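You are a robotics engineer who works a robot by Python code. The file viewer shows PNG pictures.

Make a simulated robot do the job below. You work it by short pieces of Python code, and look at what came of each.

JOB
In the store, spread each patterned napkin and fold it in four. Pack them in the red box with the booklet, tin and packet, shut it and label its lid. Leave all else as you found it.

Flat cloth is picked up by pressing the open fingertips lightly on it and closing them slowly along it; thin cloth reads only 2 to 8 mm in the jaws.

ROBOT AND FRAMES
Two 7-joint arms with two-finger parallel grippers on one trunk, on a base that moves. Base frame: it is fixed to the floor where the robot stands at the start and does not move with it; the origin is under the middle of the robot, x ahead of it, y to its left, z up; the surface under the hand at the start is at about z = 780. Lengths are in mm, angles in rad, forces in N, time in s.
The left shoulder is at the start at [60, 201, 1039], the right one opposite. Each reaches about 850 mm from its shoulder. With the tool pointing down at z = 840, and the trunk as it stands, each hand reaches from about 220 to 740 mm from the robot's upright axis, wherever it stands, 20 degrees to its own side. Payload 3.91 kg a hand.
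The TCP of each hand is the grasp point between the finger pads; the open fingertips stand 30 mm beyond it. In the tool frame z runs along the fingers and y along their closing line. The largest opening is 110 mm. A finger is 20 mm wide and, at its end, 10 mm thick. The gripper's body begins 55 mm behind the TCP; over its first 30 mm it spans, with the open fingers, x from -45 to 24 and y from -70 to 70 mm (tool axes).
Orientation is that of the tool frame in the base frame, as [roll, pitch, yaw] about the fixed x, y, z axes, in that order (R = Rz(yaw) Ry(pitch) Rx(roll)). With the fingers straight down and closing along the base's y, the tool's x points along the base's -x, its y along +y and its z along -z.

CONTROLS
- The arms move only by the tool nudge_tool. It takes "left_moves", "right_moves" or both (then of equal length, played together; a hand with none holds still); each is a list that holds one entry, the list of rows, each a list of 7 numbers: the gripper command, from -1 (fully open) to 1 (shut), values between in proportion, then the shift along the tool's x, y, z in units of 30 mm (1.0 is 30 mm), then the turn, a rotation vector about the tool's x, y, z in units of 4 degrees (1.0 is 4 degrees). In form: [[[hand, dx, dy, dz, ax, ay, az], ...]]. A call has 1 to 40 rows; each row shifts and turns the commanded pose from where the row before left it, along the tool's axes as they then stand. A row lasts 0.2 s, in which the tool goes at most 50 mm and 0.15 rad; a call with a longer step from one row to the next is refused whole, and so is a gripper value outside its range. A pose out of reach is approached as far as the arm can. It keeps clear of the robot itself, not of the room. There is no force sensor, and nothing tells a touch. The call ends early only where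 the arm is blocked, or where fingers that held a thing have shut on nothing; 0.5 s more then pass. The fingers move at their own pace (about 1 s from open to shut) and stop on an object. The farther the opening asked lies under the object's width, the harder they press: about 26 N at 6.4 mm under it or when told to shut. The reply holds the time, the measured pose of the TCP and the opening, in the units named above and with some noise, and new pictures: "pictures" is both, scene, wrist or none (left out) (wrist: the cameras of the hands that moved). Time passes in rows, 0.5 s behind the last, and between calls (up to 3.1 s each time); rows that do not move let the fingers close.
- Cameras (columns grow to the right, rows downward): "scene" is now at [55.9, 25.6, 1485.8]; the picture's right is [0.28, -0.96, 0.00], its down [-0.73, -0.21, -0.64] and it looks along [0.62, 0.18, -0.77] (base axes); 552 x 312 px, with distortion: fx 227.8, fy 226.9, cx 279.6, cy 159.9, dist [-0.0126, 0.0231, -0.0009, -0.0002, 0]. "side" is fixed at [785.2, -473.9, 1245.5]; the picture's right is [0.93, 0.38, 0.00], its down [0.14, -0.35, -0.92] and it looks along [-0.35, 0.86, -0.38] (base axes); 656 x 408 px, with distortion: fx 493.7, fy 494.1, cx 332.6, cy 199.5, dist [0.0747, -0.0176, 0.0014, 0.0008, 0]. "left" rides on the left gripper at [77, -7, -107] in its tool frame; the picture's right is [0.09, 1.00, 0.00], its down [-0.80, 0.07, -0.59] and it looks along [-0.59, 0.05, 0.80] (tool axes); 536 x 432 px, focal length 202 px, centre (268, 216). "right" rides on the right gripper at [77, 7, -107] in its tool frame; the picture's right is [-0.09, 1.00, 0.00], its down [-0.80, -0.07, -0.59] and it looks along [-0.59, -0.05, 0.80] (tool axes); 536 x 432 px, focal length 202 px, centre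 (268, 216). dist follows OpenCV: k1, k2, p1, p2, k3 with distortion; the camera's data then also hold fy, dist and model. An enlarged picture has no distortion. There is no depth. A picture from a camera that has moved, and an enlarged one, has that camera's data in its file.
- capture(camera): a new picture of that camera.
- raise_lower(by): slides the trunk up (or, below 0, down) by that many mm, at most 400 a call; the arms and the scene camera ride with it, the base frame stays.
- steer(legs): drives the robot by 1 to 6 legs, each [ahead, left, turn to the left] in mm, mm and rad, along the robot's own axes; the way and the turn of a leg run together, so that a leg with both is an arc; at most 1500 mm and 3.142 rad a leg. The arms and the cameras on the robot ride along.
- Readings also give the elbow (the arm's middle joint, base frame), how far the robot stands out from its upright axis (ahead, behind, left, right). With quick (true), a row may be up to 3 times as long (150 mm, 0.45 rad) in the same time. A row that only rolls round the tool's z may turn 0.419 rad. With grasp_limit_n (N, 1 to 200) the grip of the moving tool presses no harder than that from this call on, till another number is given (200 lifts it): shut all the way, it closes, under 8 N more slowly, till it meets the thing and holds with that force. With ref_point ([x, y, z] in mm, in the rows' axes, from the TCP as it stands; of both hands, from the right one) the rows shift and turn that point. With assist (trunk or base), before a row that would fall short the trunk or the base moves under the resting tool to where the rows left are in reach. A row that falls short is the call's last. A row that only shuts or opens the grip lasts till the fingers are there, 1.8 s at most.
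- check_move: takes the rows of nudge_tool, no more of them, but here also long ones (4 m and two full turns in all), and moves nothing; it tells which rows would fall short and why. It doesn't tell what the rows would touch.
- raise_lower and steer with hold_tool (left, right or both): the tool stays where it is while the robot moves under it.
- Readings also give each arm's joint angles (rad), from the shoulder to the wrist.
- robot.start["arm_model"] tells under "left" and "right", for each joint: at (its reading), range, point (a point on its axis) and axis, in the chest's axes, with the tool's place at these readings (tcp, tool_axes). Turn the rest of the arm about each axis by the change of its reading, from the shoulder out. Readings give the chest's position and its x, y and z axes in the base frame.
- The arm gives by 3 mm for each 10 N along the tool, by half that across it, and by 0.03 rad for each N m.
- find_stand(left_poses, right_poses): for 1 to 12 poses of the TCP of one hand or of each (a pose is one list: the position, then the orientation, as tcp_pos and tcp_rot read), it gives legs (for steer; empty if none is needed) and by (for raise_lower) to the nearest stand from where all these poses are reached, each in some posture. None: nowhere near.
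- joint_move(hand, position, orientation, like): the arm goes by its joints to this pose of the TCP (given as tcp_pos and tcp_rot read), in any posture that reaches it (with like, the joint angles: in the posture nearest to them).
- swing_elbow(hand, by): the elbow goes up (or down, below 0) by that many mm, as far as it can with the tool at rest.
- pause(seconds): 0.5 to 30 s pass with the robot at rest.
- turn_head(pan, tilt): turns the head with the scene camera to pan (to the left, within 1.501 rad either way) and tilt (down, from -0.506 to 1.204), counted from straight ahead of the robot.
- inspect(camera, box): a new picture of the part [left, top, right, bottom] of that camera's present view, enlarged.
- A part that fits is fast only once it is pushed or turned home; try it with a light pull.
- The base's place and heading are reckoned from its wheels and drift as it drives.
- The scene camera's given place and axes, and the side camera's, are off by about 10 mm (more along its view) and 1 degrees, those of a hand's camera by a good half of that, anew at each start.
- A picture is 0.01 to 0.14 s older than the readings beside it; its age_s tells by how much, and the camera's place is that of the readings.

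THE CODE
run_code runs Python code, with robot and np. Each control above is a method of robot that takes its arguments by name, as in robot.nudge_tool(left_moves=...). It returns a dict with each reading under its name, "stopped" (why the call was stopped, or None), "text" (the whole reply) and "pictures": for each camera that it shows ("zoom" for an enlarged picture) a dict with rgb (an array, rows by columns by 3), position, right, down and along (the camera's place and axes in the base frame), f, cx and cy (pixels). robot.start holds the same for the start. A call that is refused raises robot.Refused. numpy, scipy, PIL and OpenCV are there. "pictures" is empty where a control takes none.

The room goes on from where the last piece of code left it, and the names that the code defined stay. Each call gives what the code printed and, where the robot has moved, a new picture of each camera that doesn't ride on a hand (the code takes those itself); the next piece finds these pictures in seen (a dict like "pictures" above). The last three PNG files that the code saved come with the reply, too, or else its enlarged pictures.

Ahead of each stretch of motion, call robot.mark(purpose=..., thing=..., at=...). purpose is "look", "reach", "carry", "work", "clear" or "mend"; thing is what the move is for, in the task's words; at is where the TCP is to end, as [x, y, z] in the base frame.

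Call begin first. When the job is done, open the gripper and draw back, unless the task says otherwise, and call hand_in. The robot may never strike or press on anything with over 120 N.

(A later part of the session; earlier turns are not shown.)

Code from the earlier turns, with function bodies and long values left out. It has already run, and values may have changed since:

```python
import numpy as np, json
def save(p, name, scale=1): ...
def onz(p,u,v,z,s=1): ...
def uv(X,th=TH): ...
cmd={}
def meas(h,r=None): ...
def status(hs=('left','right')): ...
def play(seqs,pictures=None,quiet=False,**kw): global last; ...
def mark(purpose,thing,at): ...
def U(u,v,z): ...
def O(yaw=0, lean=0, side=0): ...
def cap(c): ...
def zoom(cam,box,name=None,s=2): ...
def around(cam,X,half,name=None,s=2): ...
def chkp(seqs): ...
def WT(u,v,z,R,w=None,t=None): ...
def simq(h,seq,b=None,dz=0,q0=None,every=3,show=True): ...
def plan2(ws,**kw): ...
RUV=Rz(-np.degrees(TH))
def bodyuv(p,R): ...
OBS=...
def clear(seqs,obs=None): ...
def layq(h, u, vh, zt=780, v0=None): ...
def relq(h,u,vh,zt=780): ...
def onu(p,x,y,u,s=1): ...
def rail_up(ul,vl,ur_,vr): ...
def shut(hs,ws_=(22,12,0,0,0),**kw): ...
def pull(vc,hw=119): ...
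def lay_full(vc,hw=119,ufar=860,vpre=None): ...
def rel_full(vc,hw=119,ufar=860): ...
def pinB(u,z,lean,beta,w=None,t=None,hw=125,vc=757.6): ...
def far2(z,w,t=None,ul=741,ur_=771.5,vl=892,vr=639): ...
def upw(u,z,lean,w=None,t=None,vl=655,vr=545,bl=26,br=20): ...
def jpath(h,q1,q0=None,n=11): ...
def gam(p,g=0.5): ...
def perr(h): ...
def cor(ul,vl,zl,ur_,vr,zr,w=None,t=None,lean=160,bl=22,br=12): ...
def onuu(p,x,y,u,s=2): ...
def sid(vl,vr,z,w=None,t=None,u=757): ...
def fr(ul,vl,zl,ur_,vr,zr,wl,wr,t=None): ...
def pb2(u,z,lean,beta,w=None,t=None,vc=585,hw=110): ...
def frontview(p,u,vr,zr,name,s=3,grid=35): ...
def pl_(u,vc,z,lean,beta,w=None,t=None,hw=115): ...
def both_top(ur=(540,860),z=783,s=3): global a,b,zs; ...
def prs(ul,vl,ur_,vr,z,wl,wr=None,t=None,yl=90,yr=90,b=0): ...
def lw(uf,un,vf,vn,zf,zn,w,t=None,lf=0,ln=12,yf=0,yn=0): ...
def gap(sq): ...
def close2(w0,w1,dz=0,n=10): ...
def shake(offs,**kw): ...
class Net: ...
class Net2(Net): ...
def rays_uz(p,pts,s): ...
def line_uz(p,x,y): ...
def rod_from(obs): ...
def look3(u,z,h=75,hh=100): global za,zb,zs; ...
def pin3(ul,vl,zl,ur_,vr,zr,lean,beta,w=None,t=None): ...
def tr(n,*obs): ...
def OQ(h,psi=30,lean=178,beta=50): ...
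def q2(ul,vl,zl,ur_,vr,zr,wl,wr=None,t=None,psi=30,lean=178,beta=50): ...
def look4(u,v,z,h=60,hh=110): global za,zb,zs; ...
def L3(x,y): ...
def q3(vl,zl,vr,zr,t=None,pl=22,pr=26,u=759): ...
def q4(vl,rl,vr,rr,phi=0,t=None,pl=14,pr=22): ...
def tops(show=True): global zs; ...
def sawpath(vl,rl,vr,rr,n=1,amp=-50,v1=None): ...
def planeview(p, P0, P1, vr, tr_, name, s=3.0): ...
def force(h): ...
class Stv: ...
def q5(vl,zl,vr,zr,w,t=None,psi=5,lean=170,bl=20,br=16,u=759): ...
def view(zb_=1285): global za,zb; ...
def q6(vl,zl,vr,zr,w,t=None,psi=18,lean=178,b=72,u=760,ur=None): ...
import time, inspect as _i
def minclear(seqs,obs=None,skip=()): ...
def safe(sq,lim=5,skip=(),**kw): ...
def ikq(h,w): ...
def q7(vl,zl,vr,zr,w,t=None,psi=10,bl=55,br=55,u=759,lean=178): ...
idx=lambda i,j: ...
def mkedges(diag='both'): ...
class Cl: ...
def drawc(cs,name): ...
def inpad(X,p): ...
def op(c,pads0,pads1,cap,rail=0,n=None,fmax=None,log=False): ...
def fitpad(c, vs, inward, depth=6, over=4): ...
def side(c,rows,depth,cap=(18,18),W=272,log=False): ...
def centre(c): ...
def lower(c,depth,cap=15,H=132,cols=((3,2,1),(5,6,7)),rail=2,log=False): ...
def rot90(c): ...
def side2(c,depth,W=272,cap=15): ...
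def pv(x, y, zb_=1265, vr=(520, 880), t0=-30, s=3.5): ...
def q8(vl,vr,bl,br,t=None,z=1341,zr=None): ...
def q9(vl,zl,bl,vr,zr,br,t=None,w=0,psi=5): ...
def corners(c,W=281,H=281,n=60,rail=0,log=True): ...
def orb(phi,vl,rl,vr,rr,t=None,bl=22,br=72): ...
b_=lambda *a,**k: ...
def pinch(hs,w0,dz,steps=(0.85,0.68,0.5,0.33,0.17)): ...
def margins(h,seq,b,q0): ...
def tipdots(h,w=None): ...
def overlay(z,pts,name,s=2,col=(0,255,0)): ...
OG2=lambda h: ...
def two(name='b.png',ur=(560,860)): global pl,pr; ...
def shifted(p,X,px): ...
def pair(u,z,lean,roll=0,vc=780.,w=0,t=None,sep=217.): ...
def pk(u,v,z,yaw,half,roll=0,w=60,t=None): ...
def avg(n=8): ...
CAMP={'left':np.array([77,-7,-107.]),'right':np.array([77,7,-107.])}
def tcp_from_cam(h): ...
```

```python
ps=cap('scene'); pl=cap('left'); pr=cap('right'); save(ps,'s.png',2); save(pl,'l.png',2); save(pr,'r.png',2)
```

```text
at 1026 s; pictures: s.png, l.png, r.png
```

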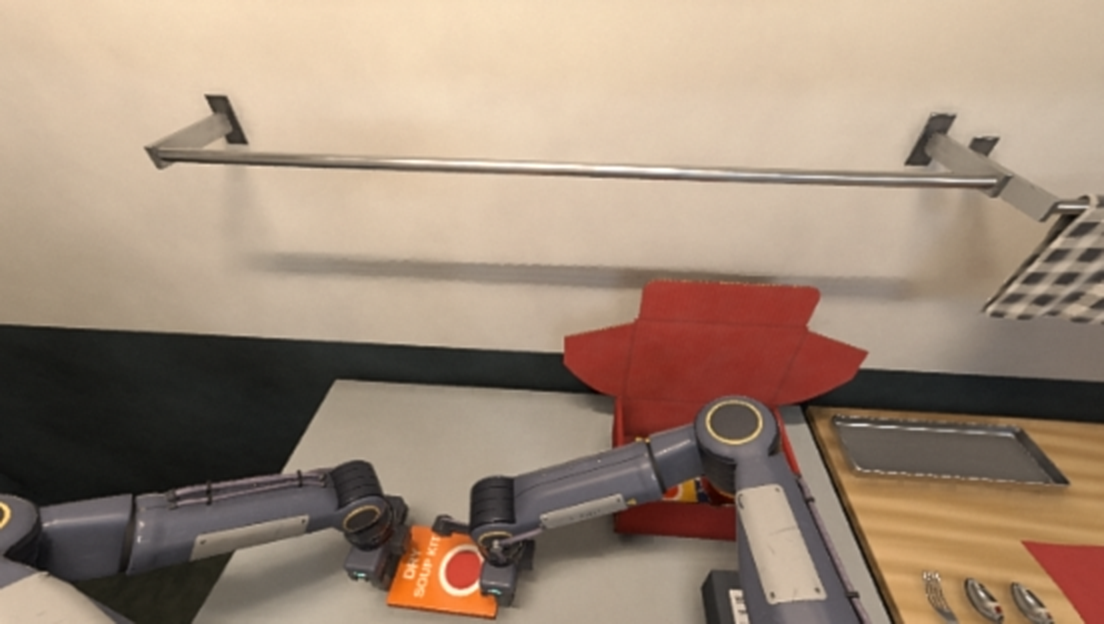

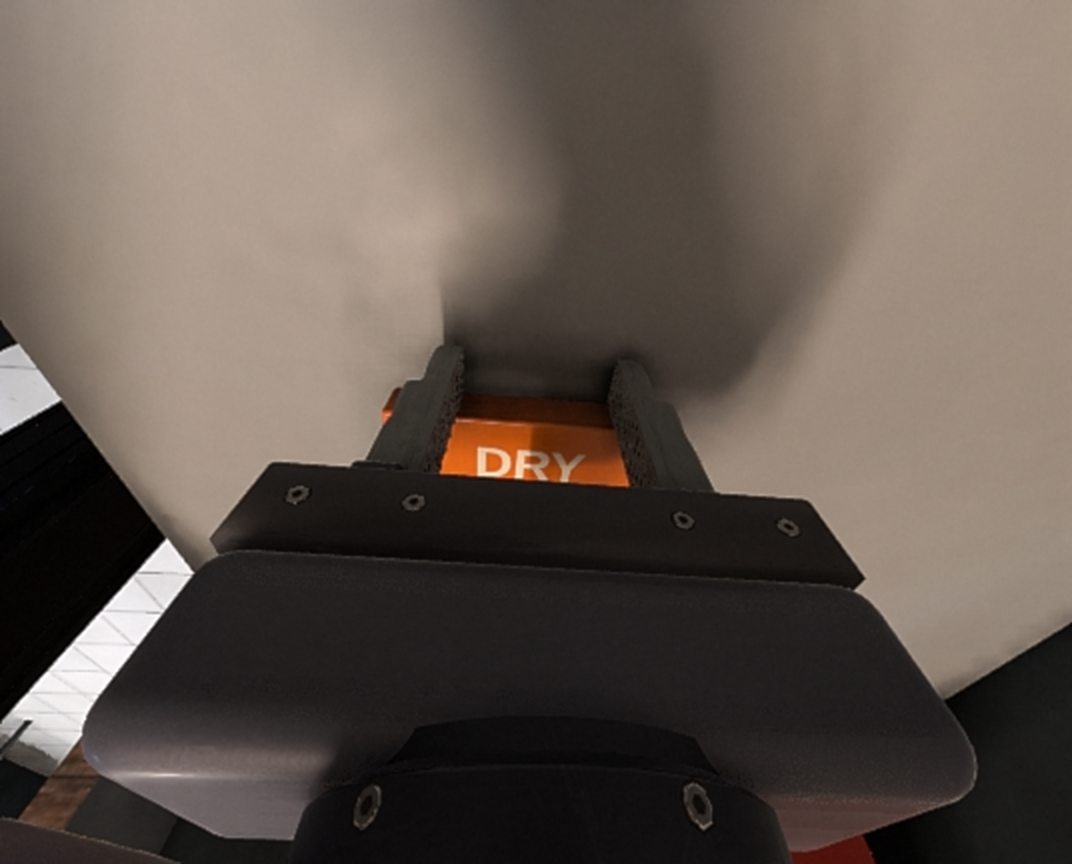

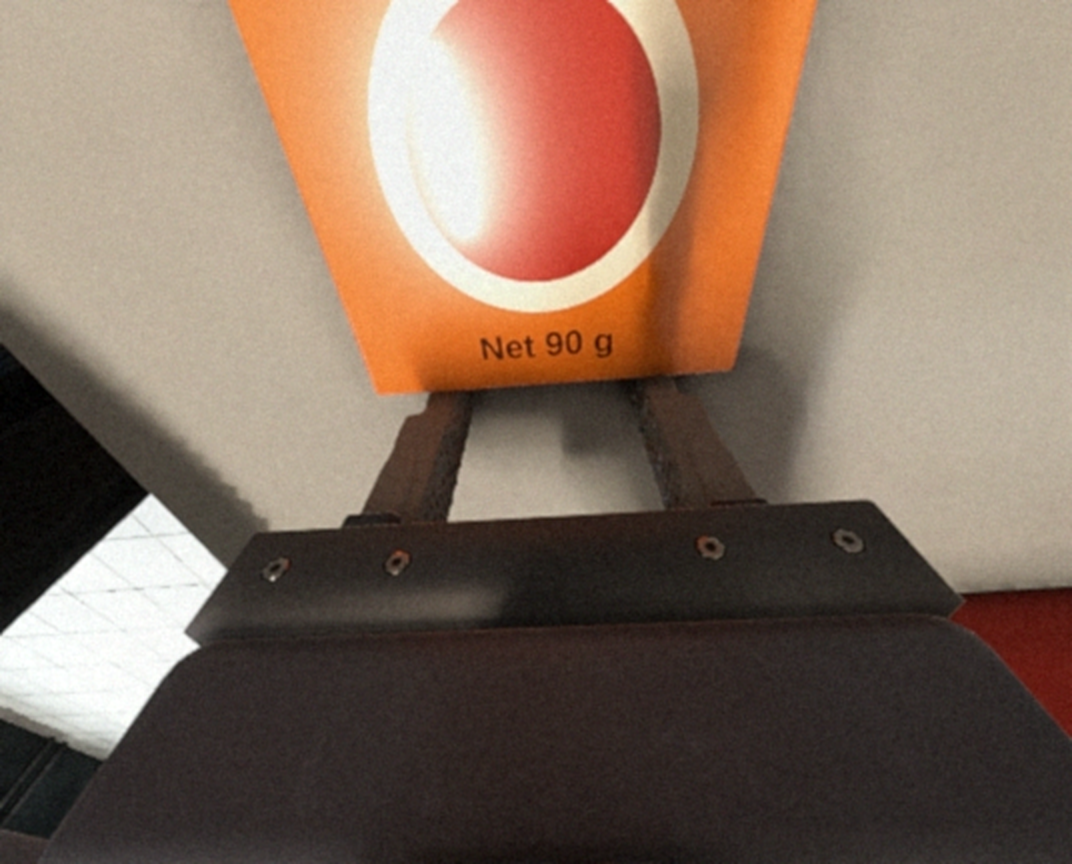

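```python
w1=pk(491.3,565,783,-3.4,92.2,t=2)
mark('reach','packet',w1['right']['p'] if 'p' in w1['right'] else list(w1['right'].values())[0])
sq=plan2([w1]); 
play(sq)
print(w1['right'].keys())
```

```text
rows 2 t 1026.8
left uvz [496.8 659.7 812.9] err [ 0.   2.7 -0.1] rot err 0.3 w 59.6 elbow [ 341.  872. 1185.] q [1.073, 1.121, 0.841, 2.061, -1.73, 1.016, -0.679]
right uvz [485.9 471.4 812.6] err [ 0.1 -1.5 -0.4] rot err 0.5 w 60.5 elbow [ 528.  180. 1121.] q [-0.021, 1.635, 0.88, 1.663, 1.482, -1.244, 0.213]
dict_keys(['p', 'R', 'w', 't'])
at 1027 s; pictures: scene, side
```

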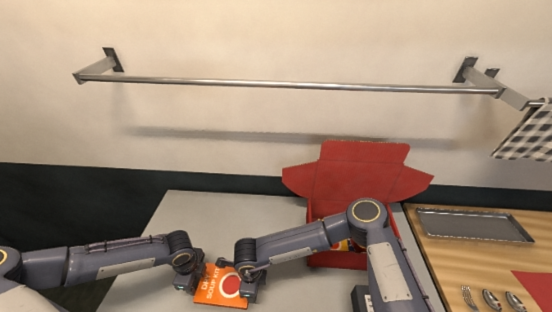

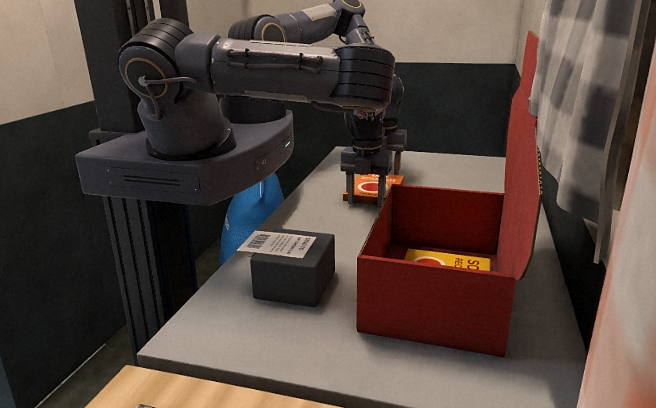

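```python
status()
H=92.2
ws=[pk(491.3,563,795,-3.4,H,t=3), pk(500,500,800,-3.0,H)]
sq=plan2(ws,v=12); print(chkp(sq)); print(minclear(sq,skip=('packet',)))
# rest of the way (checked from the present pose, in two parts)
ws2=[pk(500,500,800,-3.0,H), pk(520,440,830,-2.5,H), pk(545,400,900,-2,H), pk(590,330,945,-1.5,H), pk(650,220,950,-1,H), pk(668,162,940,-1,H), pk(670,158.5,900,-1,H), pk(670,158.5,811,-1,H)]
sq2=plan2(ws2,v=25); print(chkp(sq2)); clear(sq2); print(gap(sq2))
```

```text
left uvz [496.8 659.7 812.9] err [ 0.   2.7 -0.1] rot err 0.3 w 59.6 elbow [ 341.  872. 1185.] q [1.073, 1.121, 0.841, 2.061, -1.73, 1.016, -0.679]
right uvz [485.9 471.4 812.6] err [ 0.1 -1.5 -0.4] rot err 0.5 w 60.5 elbow [ 528.  180. 1121.] q [-0.021, 1.635, 0.88, 1.663, 1.482, -1.244, 0.213]
9 rows: every row is in reach
every row is in reach
(74.88706882075049, ('right', 'wl', 8))
26 rows: every row is in reach
every row is in reach
  left clearance {'lid': (22, 25), 'wingL': (28, 19), 'front': (27, 24), 'wl': (9, 24), 'back': (21, 25)}
  right clearance {'lid': (25, 21), 'front': (21, 5), 'wl': (19, 5), 'wr': (10, 25), 'back': (24, 24)}
[37. 37. 37. 37. 37. 37. 37. 37. 37. 37. 37. 37. 37. 37. 37. 37. 37. 37.
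 37. 37. 37. 37. 37. 37. 37. 37.]
at 1027 s; pictures: scene, side
```

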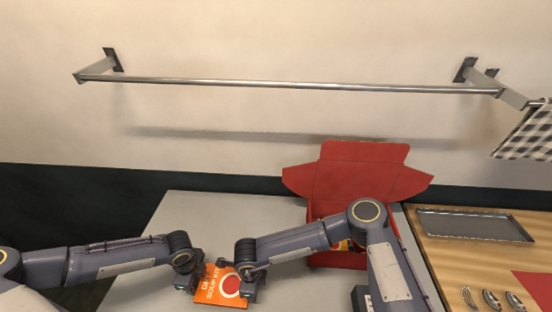

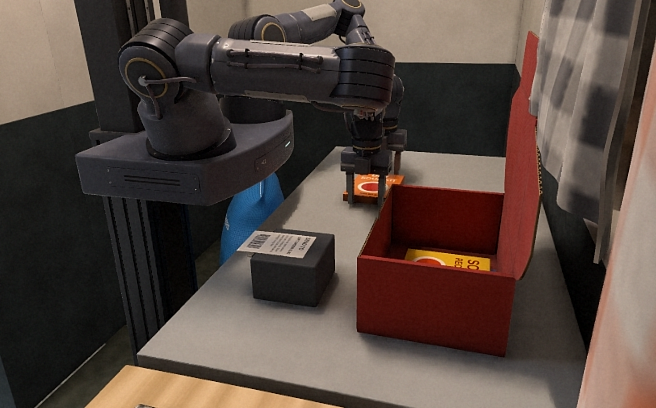

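```python
OBS.pop('packet',None)
ws=[pk(491.5,562,795,-3.4,H,t=3), pk(500,490,803,-3.0,H)]
mark('carry','packet',pk(670,158.5,811,-1,H)['right']['p'])
sq=plan2(ws,v=12); safe(sq)
pr=cap('right'); pl=cap('left'); save(pr,'r.png',1); save(pl,'l.png',1)
z=around('side',U(500,490,810),70,'z.png',1)
```

```text
10 rows: every row is in reach
min clearance 67 ('right', 'wl', 9)
rows 10 t 1029.3
left uvz [504.1 583.5 832.6] err [-0.7  1.4 -0.4] rot err 0.1 w 59.6 elbow [ 396.  840. 1179.] q [0.874, 1.166, 0.88, 2.103, -1.703, 1.107, -0.445]
right uvz [495.2 395.6 832.2] err [-0.  -2.3 -0.8] rot err 0.6 w 60.5 elbow [ 523.  104. 1143.] q [0.166, 1.487, 0.874, 1.852, 1.494, -1.236, 0.148]
at 1029 s; pictures: scene, side, r.png, l.png, z.png
```

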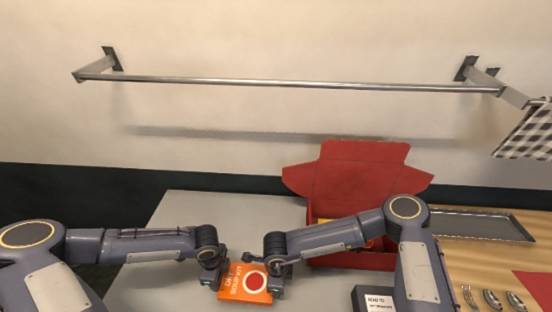

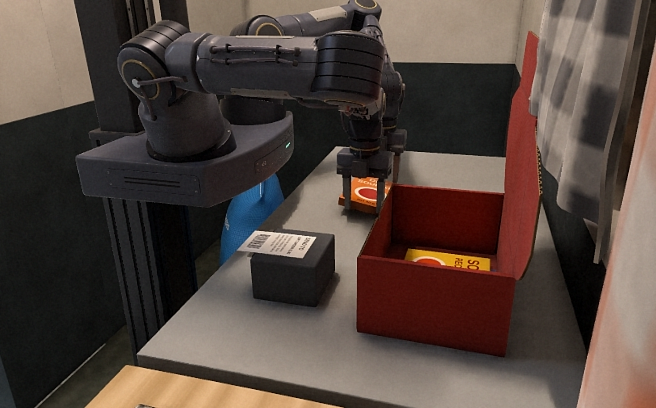

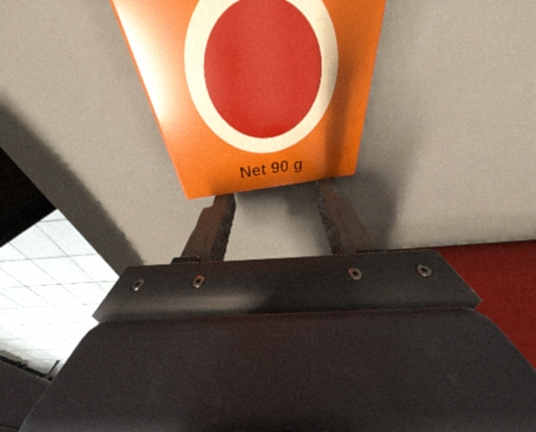

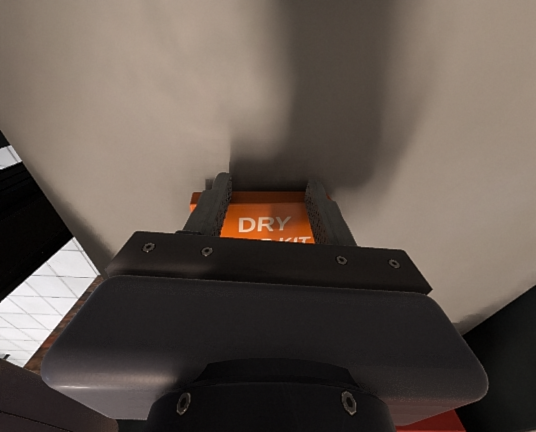

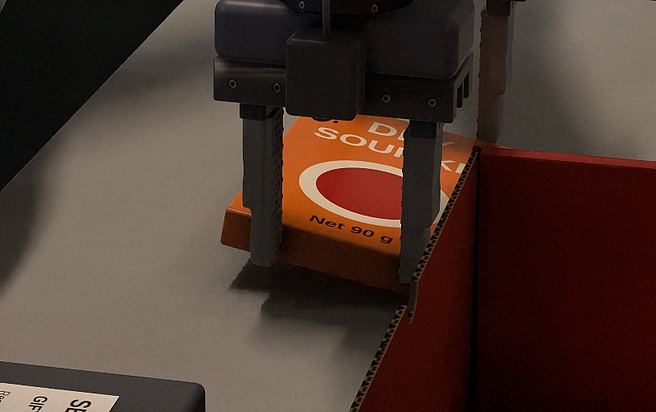

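```python
zr=zoom('right',[168,120,376,288],'zr.png',2); zl=zoom('left',[168,120,376,288],'zl.png',2)
z=around('side',U(500,440,800),40,'z.png',2)
for h in ('left','right'):
    p,R=meas(h); print(h,'rot err (uvz axes, deg)',np.degrees(RUV.apply((R*cmd[h][1].inv()).as_rotvec())).round(2))
```

```text
left rot err (uvz axes, deg) [0.1 0.1 0. ]
right rot err (uvz axes, deg) [-0.5  0.2  0.1]
at 1029 s; pictures: zr.png, zl.png, z.png
```

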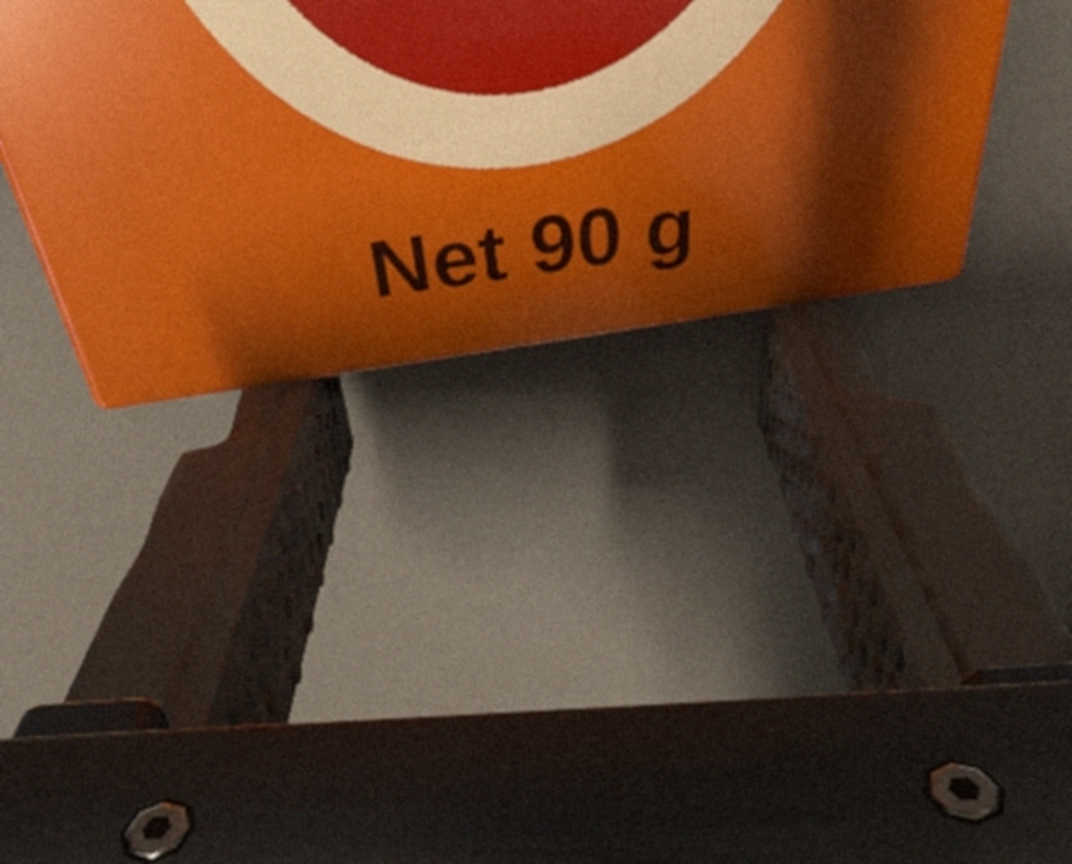

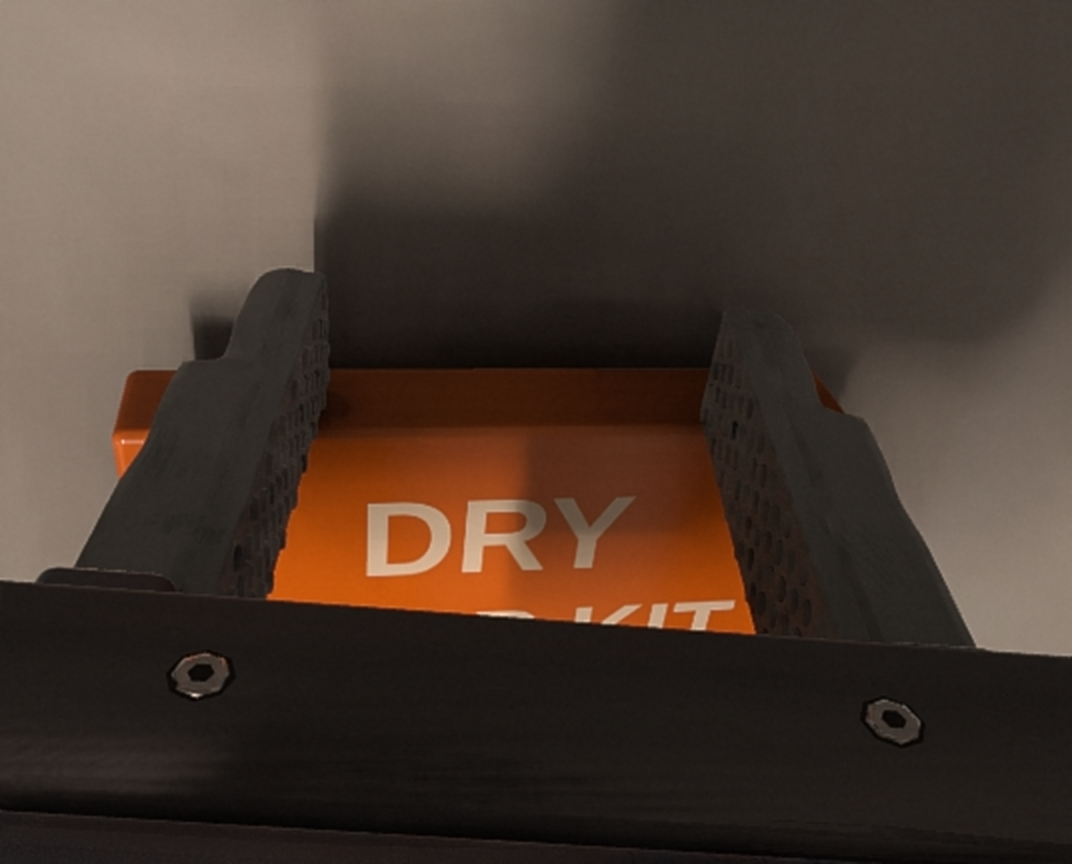

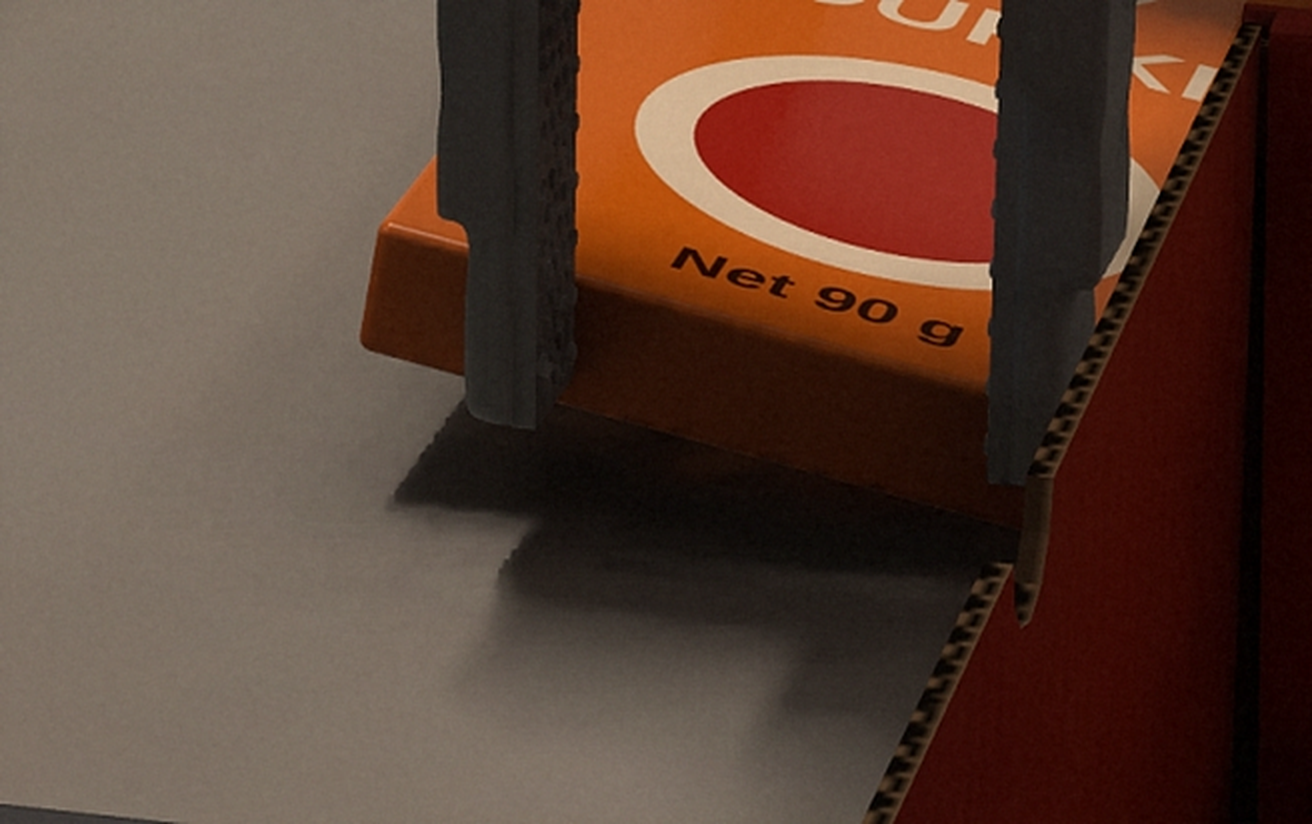

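```python
def pk3(u,v,z,yaw,half,t=None,wl=60,wr=0,roll=0):
    o=pk(u,v,z,yaw,half,roll,wl,t); o['right']=pk(u,v,z,yaw,half,roll,wr,t)['right']; return o
ws=[pk3(500,490,782.8,-3.0,H,t=3,wr=60), pk3(500,490,782.8,-3.0,96.2,t=1.5,wr=60), pk3(500,490,782.8,-3.0,96.2,t=5,wr=0)]
mark('mend','packet',ws[-1]['right']['p'])
sq=plan2(ws,v=12); safe(sq)
zr=zoom('right',[168,120,376,288],'zr.png',1); zl=zoom('left',[168,120,376,288],'zl.png',1)
z=around('side',U(500,440,800),40,'z.png',1)
```

```text
10 rows: every row is in reach
min clearance 64 ('right', 'wl', 4)
rows 10 t 1033.8
left uvz [504.7 586.4 812.9] err [-0.3  0.4  0.1] rot err 0.1 w 59.4 elbow [ 396.  842. 1163.] q [0.888, 1.218, 0.845, 2.075, -1.763, 1.093, -0.449]
right uvz [495.4 393.1 812.5] err [ 0.4 -0.8 -0.3] rot err 0.2 w 0.0 elbow [ 522.  102. 1130.] q [0.188, 1.525, 0.841, 1.84, 1.44, -1.203, 0.15]
at 1034 s; pictures: scene, side, zr.png, zl.png, z.png
```

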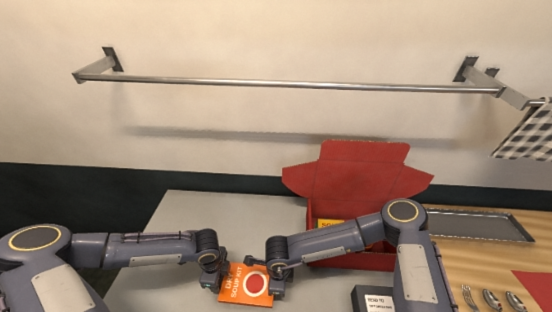

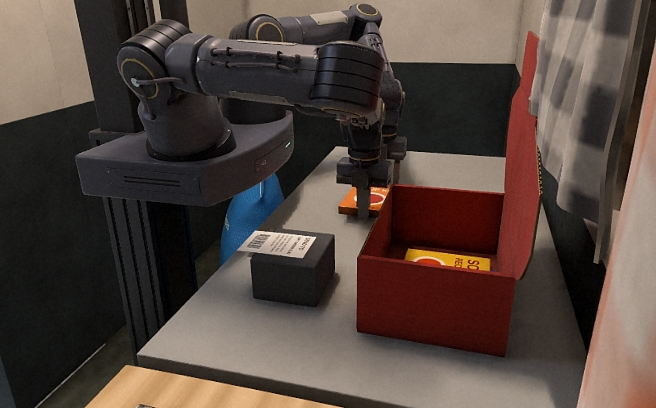

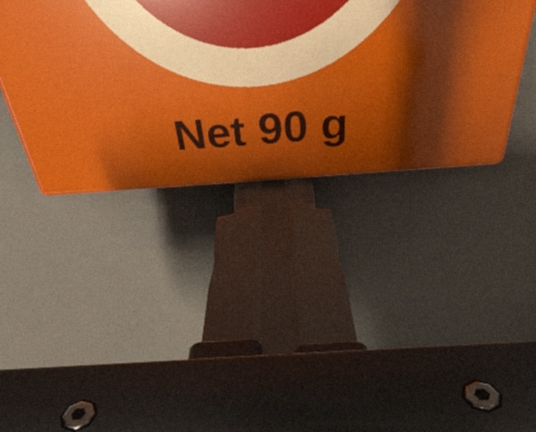

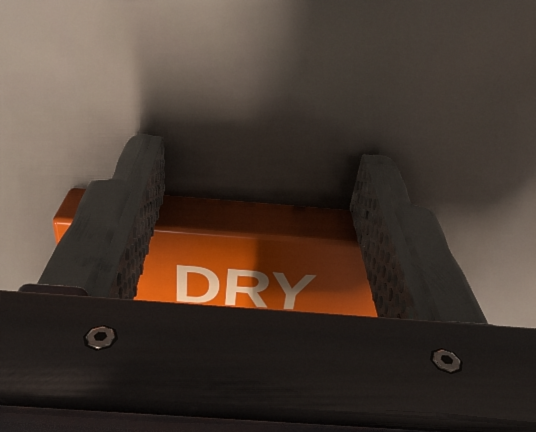

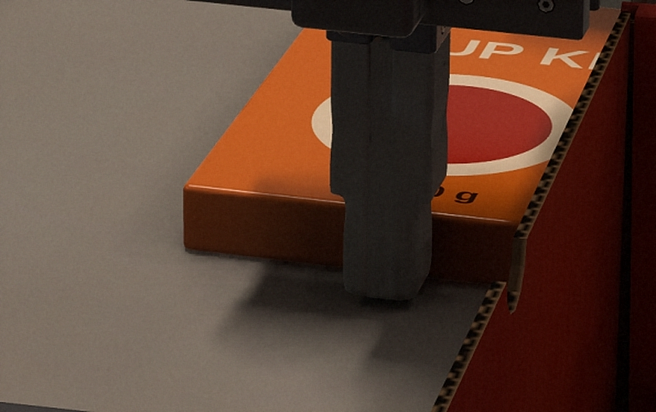

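```python
H=91.7
mark('carry','packet',pk(670,158.5,811,-1,H)['right']['p'])
play(plan2([pk3(500,490,782.8,-3.0,H,t=2)]))
sq=plan2([pk3(500.5,488,797,-3.0,H,t=3), pk3(506,466,826,-2.8,H)],v=12); safe(sq)
zr=zoom('right',[168,120,376,288],'zr.png',1); zl=zoom('left',[168,120,376,288],'zl.png',1)
z=around('side',U(500,420,825),40,'z.png',1)
```

```text
rows 2 t 1034.6
left uvz [504.7 584.1 813.2] err [-0.1  2.6  0.4] rot err 0.3 w 59.4 elbow [ 399.  839. 1163.] q [0.878, 1.22, 0.843, 2.075, -1.766, 1.098, -0.435]
right uvz [495.1 396.1 812.6] err [-0.1 -2.3 -0.2] rot err 0.3 w 0.0 elbow [ 523.  105. 1130.] q [0.176, 1.531, 0.841, 1.831, 1.445, -1.208, 0.152]
7 rows: every row is in reach
min clearance 45 ('right', 'wl', 6)
rows 7 t 1036.5
left uvz [510.4 559.5 855.9] err [-0.1  1.9 -0.1] rot err 0.3 w 59.6 elbow [ 410.  826. 1187.] q [0.806, 1.161, 0.935, 2.103, -1.644, 1.164, -0.396]
right uvz [501.5 371.8 855.1] err [-0.  -2.6 -0.9] rot err 0.3 w 0.0 elbow [ 515.   76. 1158.] q [0.236, 1.421, 0.918, 1.904, 1.527, -1.258, 0.103]
at 1036 s; pictures: scene, side, zr.png, zl.png, z.png
```

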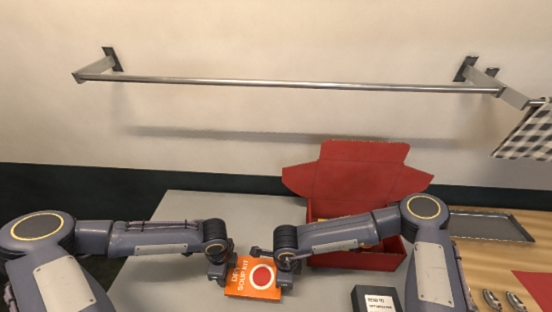

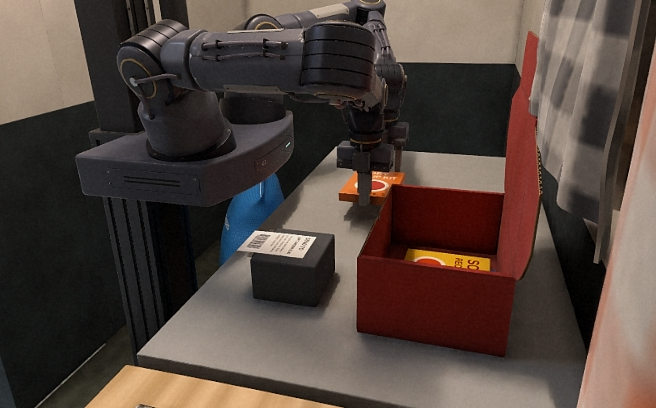

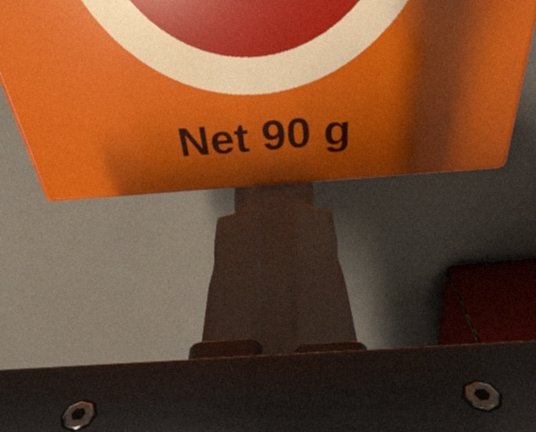

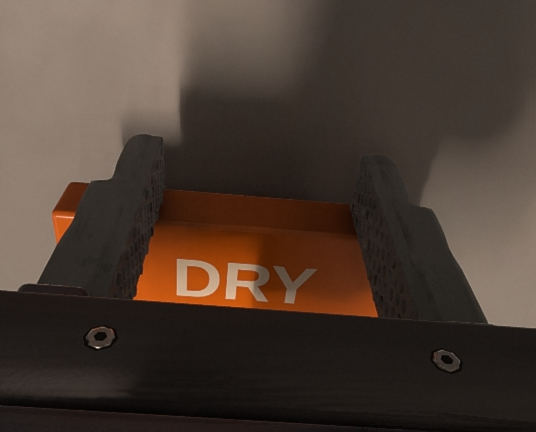

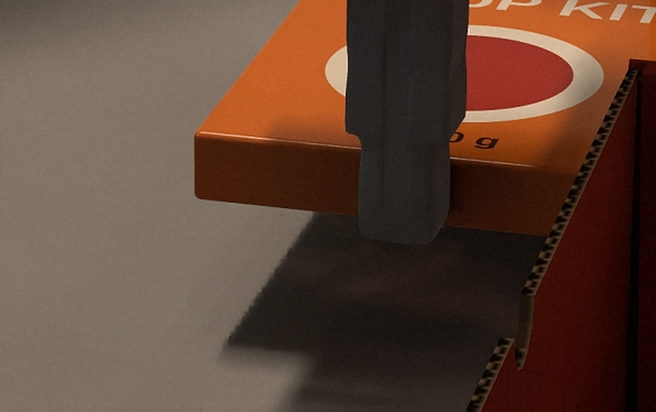

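```python
ws=[pk3(520,442,890,-2.5,H), pk3(550,400,935,-2.2,H), pk3(610,300,945,-1.6,H), pk3(660,190,942,-1.1,H), pk3(670,158.5,915,-1,H)]
sq=plan2(ws,v=16); print(gap(sq).min()); 
for h in sq: simq(h,sq[h],every=6)
safe(sq)
pr=cap('right'); pl=cap('left'); save(pr,'r.png',2); save(pl,'l.png',2)
z=around('side',U(660,150,920),130,'z.png',1)
```

```text
36.0
  left 0 [0.28, 0.84, 0.29, 2.1, -1.27, 0.59, -0.49] err 0 margin 0.56 elbow [ 437.  713. 1326.]
  left 6 [-0.12, 0.64, 0.06, 2.01, -0.64, 0.67, -0.89] err 0 margin 0.65 elbow [ 395.  640. 1401.]
  left 12 [-0.26, 0.76, 0.1, 1.76, -0.55, 0.83, -0.84] err 0 margin 0.89 elbow [ 419.  598. 1389.]
  left 18 [-0.38, 0.96, 0.12, 1.44, -0.51, 0.97, -0.8] err 0 margin 1.04 elbow [ 451.  540. 1356.]
  left 24 [-0.49, 1.19, 0.12, 1.07, -0.46, 1.12, -0.78] err 0 margin 0.87 elbow [ 470.  474. 1307.]
  left 26 [-0.51, 1.28, 0.12, 0.97, -0.45, 1.13, -0.78] err 0 margin 0.78 elbow [ 476.  454. 1283.]
  right 0 [-0.13, 1.12, 0.46, 1.9, 1.9, -0.79, 0.01] err 0 margin 0.75 elbow [ 494.  152. 1288.]
  right 6 [-0.32, 0.78, 0.15, 1.91, 2.48, -0.73, -0.54] err 0 margin 0.38 elbow [ 417.  156. 1389.]
  right 12 [-0.19, 0.7, 0.08, 1.82, 2.58, -0.8, -0.86] err 0 margin 0.28 elbow [ 404.  117. 1395.]
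  right 18 [-0.04, 0.69, 0.02, 1.67, 2.65, -0.86, -1.17] err 0 margin 0.21 elbow [ 407.   85. 1384.]
  right 24 [0.11, 0.74, -0.03, 1.49, 2.72, -0.91, -1.43] err 0 margin 0.14 elbow [ 417.   58. 1363.]
  right 26 [0.15, 0.79, -0.05, 1.45, 2.73, -0.88, -1.49] err 0 margin 0.13 elbow [ 428.   51. 1348.]
27 rows: every row is in reach
min clearance 22 ('left', 'lid', 26)
rows 27 t 1042.4
left uvz [671.8 250.8 944.3] err [ 0.2  0.6 -0.7] rot err 0.4 w 59.6 elbow [ 526.  527. 1181.] q [-0.162, 1.492, 1.016, 0.981, -1.349, 1.477, -0.499]
right uvz [668.2  62.8 943.3] err [-0.2 -4.1 -1.7] rot err 0.2 w 0.0 elbow [ 399.  -90. 1200.] q [0.81, 1.121, 1.14, 1.454, 1.778, -1.41, -1.028]
at 1042 s; pictures: scene, side, r.png, l.png, z.png
```

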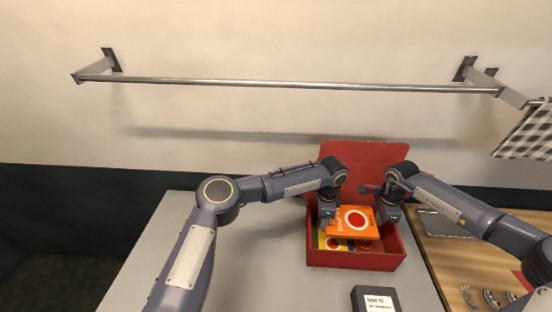

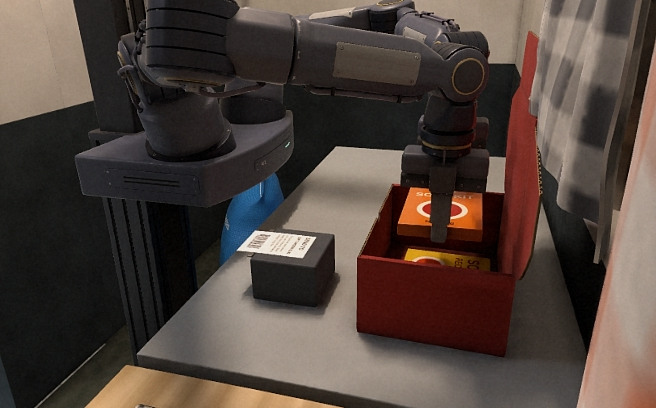

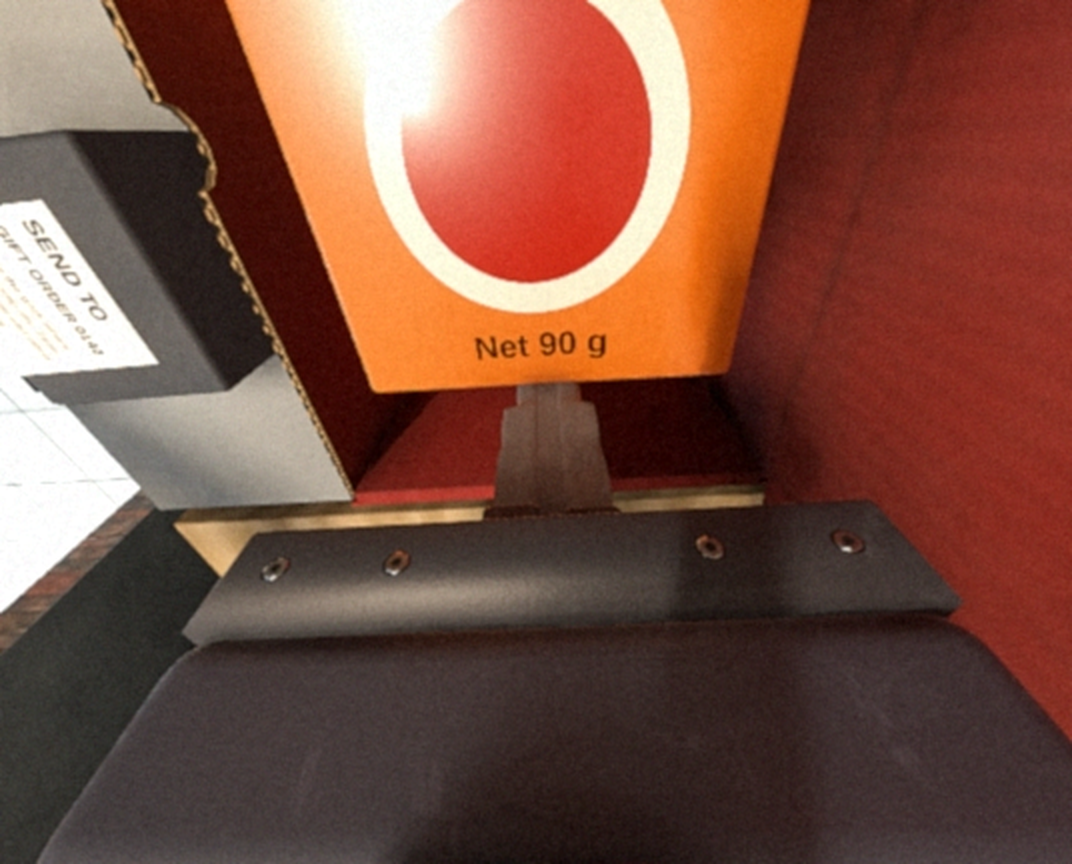

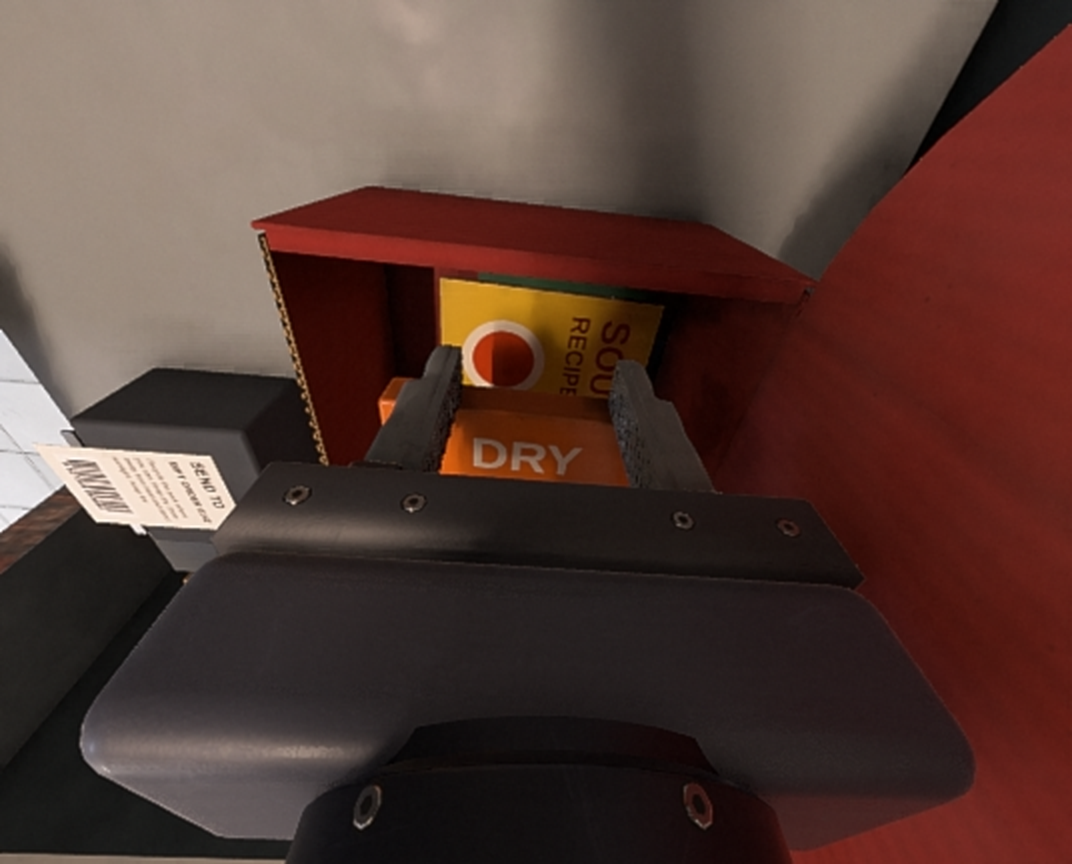

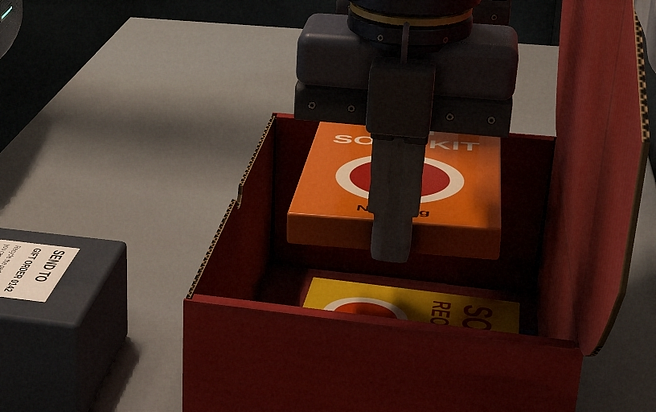

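```python
for zz in (905,910):
    print(zz,'left inner',[uv(onz(pl,x,y,zz,2)).round(1) for x,y in ((272,251),(795,303))],'outer',[uv(onz(pl,x,y,zz,2)).round(1) for x,y in ((255,224),(812,283))])
    print(zz,'right inner',[uv(onz(pr,x,y,zz,2)).round(1) for x,y in ((355,493),(763,480))],'outer',[uv(onz(pr,x,y,zz,2)).round(1) for x,y in ((357,504),(763,487))])
for h in ('left','right'):
    X=bodyuv(*meas(h)); k=(X[:,2]-uv(meas(h)[0])[2]+30)<105; print(h,'body below 105 mm: v',X[k,1].min().round(),X[k,1].max().round(),'u',X[k,0].min().round(),X[k,0].max().round())
```

```text
905 left inner [array([573. , 288.7, 905. ]), array([766.3, 284. , 905. ])] outer [array([570. , 297.1, 905. ]), array([769.2, 291.6, 905. ])]
905 right inner [array([565.7,   8.3, 905. ]), array([764.7,  -2.3, 905. ])] outer [array([563.8,   0.6, 905. ]), array([765.8,  -7. , 905. ])]
910 left inner [array([576.1, 290. , 910. ]), array([763. , 285.5, 910. ])] outer [array([573.1, 298.2, 910. ]), array([765.8, 292.9, 910. ])]
910 right inner [array([569.5,  13. , 910. ]), array([761.5,   2.8, 910. ])] outer [array([567.6,   5.5, 910. ]), array([762.5,  -1.8, 910. ])]
left body below 105 mm: v 205.0 276.0 u 602.0 742.0
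right body below 105 mm: v 17.0 88.0 u 598.0 739.0
at 1042 s; pictures: none, as the robot has not moved
```

```python
def pkz(zl,zr,half,t=None):
    o=pk3(670,159,zl,-1.3,half,t); o['right']=pk3(670,159,zr,-1.3,half,t)['right']; return o
sq=plan2([pkz(880,880,H),pkz(825,827,H),pkz(806,813,H,t=3)],v=16); safe(sq)
mark('clear','packet',pkz(806,813,95.3)['right']['p'])
sq=plan2([pkz(806,813,95.3,t=2)]); safe(sq,lim=3)
pr=cap('right'); pl=cap('left'); save(pr,'r.png',1); save(pl,'l.png',1)
```

```text
9 rows: every row is in reach
min clearance 9 ('left', 'wl', 5)
rows 9 t 1044.6
left uvz [672.  251.2 834.4] err [-0.1  0.6 -1.6] rot err 0.3 w 59.6 elbow [ 527.  517. 1122.] q [-0.129, 1.67, 0.934, 0.925, -1.433, 1.312, -0.513]
right uvz [668.7  62.7 841.9] err [ 0.8 -4.6 -1.1] rot err 0.5 w 0.0 elbow [ 412.  -87. 1143.] q [0.819, 1.299, 1.023, 1.412, 1.627, -1.271, -1.009]
2 rows: every row is in reach
min clearance 5 ('left', 'wl', 1)
rows 2 t 1046.0
left uvz [672.5 255.  835.2] err [ 0.3  0.7 -0.8] rot err 0.2 w 59.4 elbow [ 527.  522. 1123.] q [-0.115, 1.662, 0.93, 0.942, -1.433, 1.306, -0.513]
right uvz [668.3  62.9 842.4] err [ 0.5 -0.8 -0.6] rot err 0.4 w 0.0 elbow [ 411.  -88. 1143.] q [0.822, 1.297, 1.026, 1.414, 1.632, -1.269, -1.014]
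at 1046 s; pictures: scene, side, r.png, l.png
```

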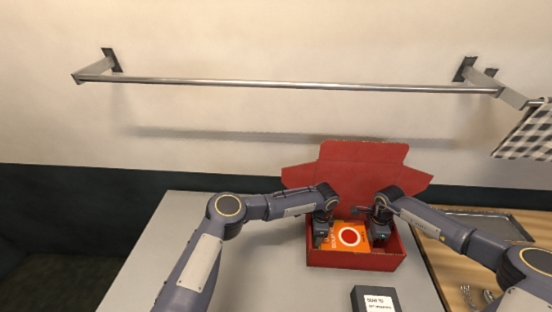

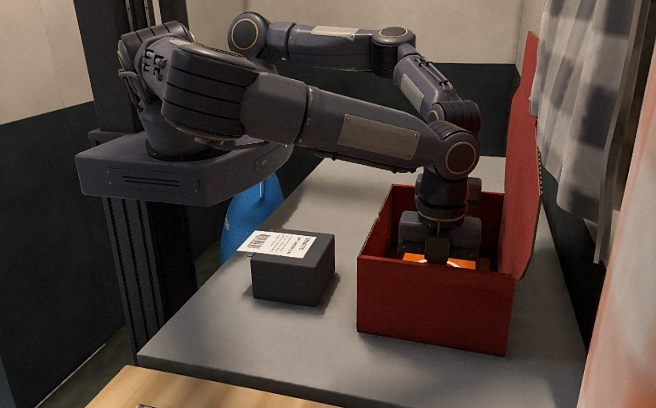

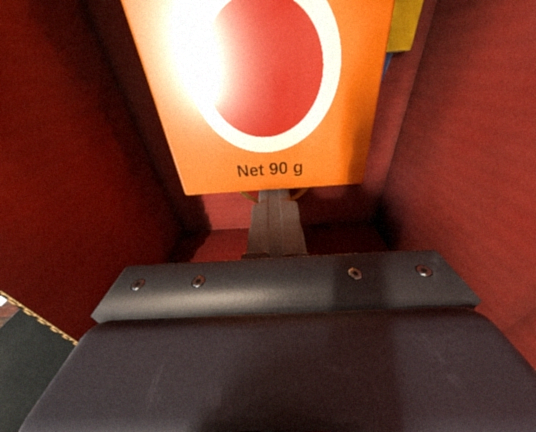

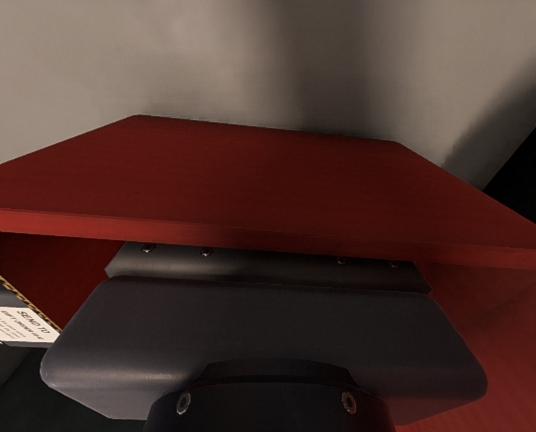

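```python
a=pk3(670,158,850,-1.3,96); b=pk3(668,158,915,-1.3,96); c=pk3(650,158,960,-1.3,110)
mark('clear','packet',c['right']['p'])
sq=plan2([a,b,c],v=25); safe(sq,lim=3)
pr=cap('right'); pl=cap('left'); save(pr,'r.png',2); save(pl,'l.png',2)
z=around('side',U(720,150,1000),150,'z.png',2)
```

```text
7 rows: every row is in reach
min clearance 5 ('left', 'wl', 0)
rows 7 t 1047.8
left uvz [652.1 268.8 989.8] err [-0.4  0.8 -0.2] rot err 0.3 w 59.4 elbow [ 523.  555. 1213.] q [-0.117, 1.375, 1.044, 1.129, -1.295, 1.513, -0.438]
right uvz [648.2  46.9 989.7] err [ 0.7 -1.1 -0.3] rot err 0.3 w 0.0 elbow [ 374. -101. 1227.] q [0.876, 1.025, 1.222, 1.51, 1.843, -1.473, -1.051]
at 1048 s; pictures: scene, side, r.png, l.png, z.png
```

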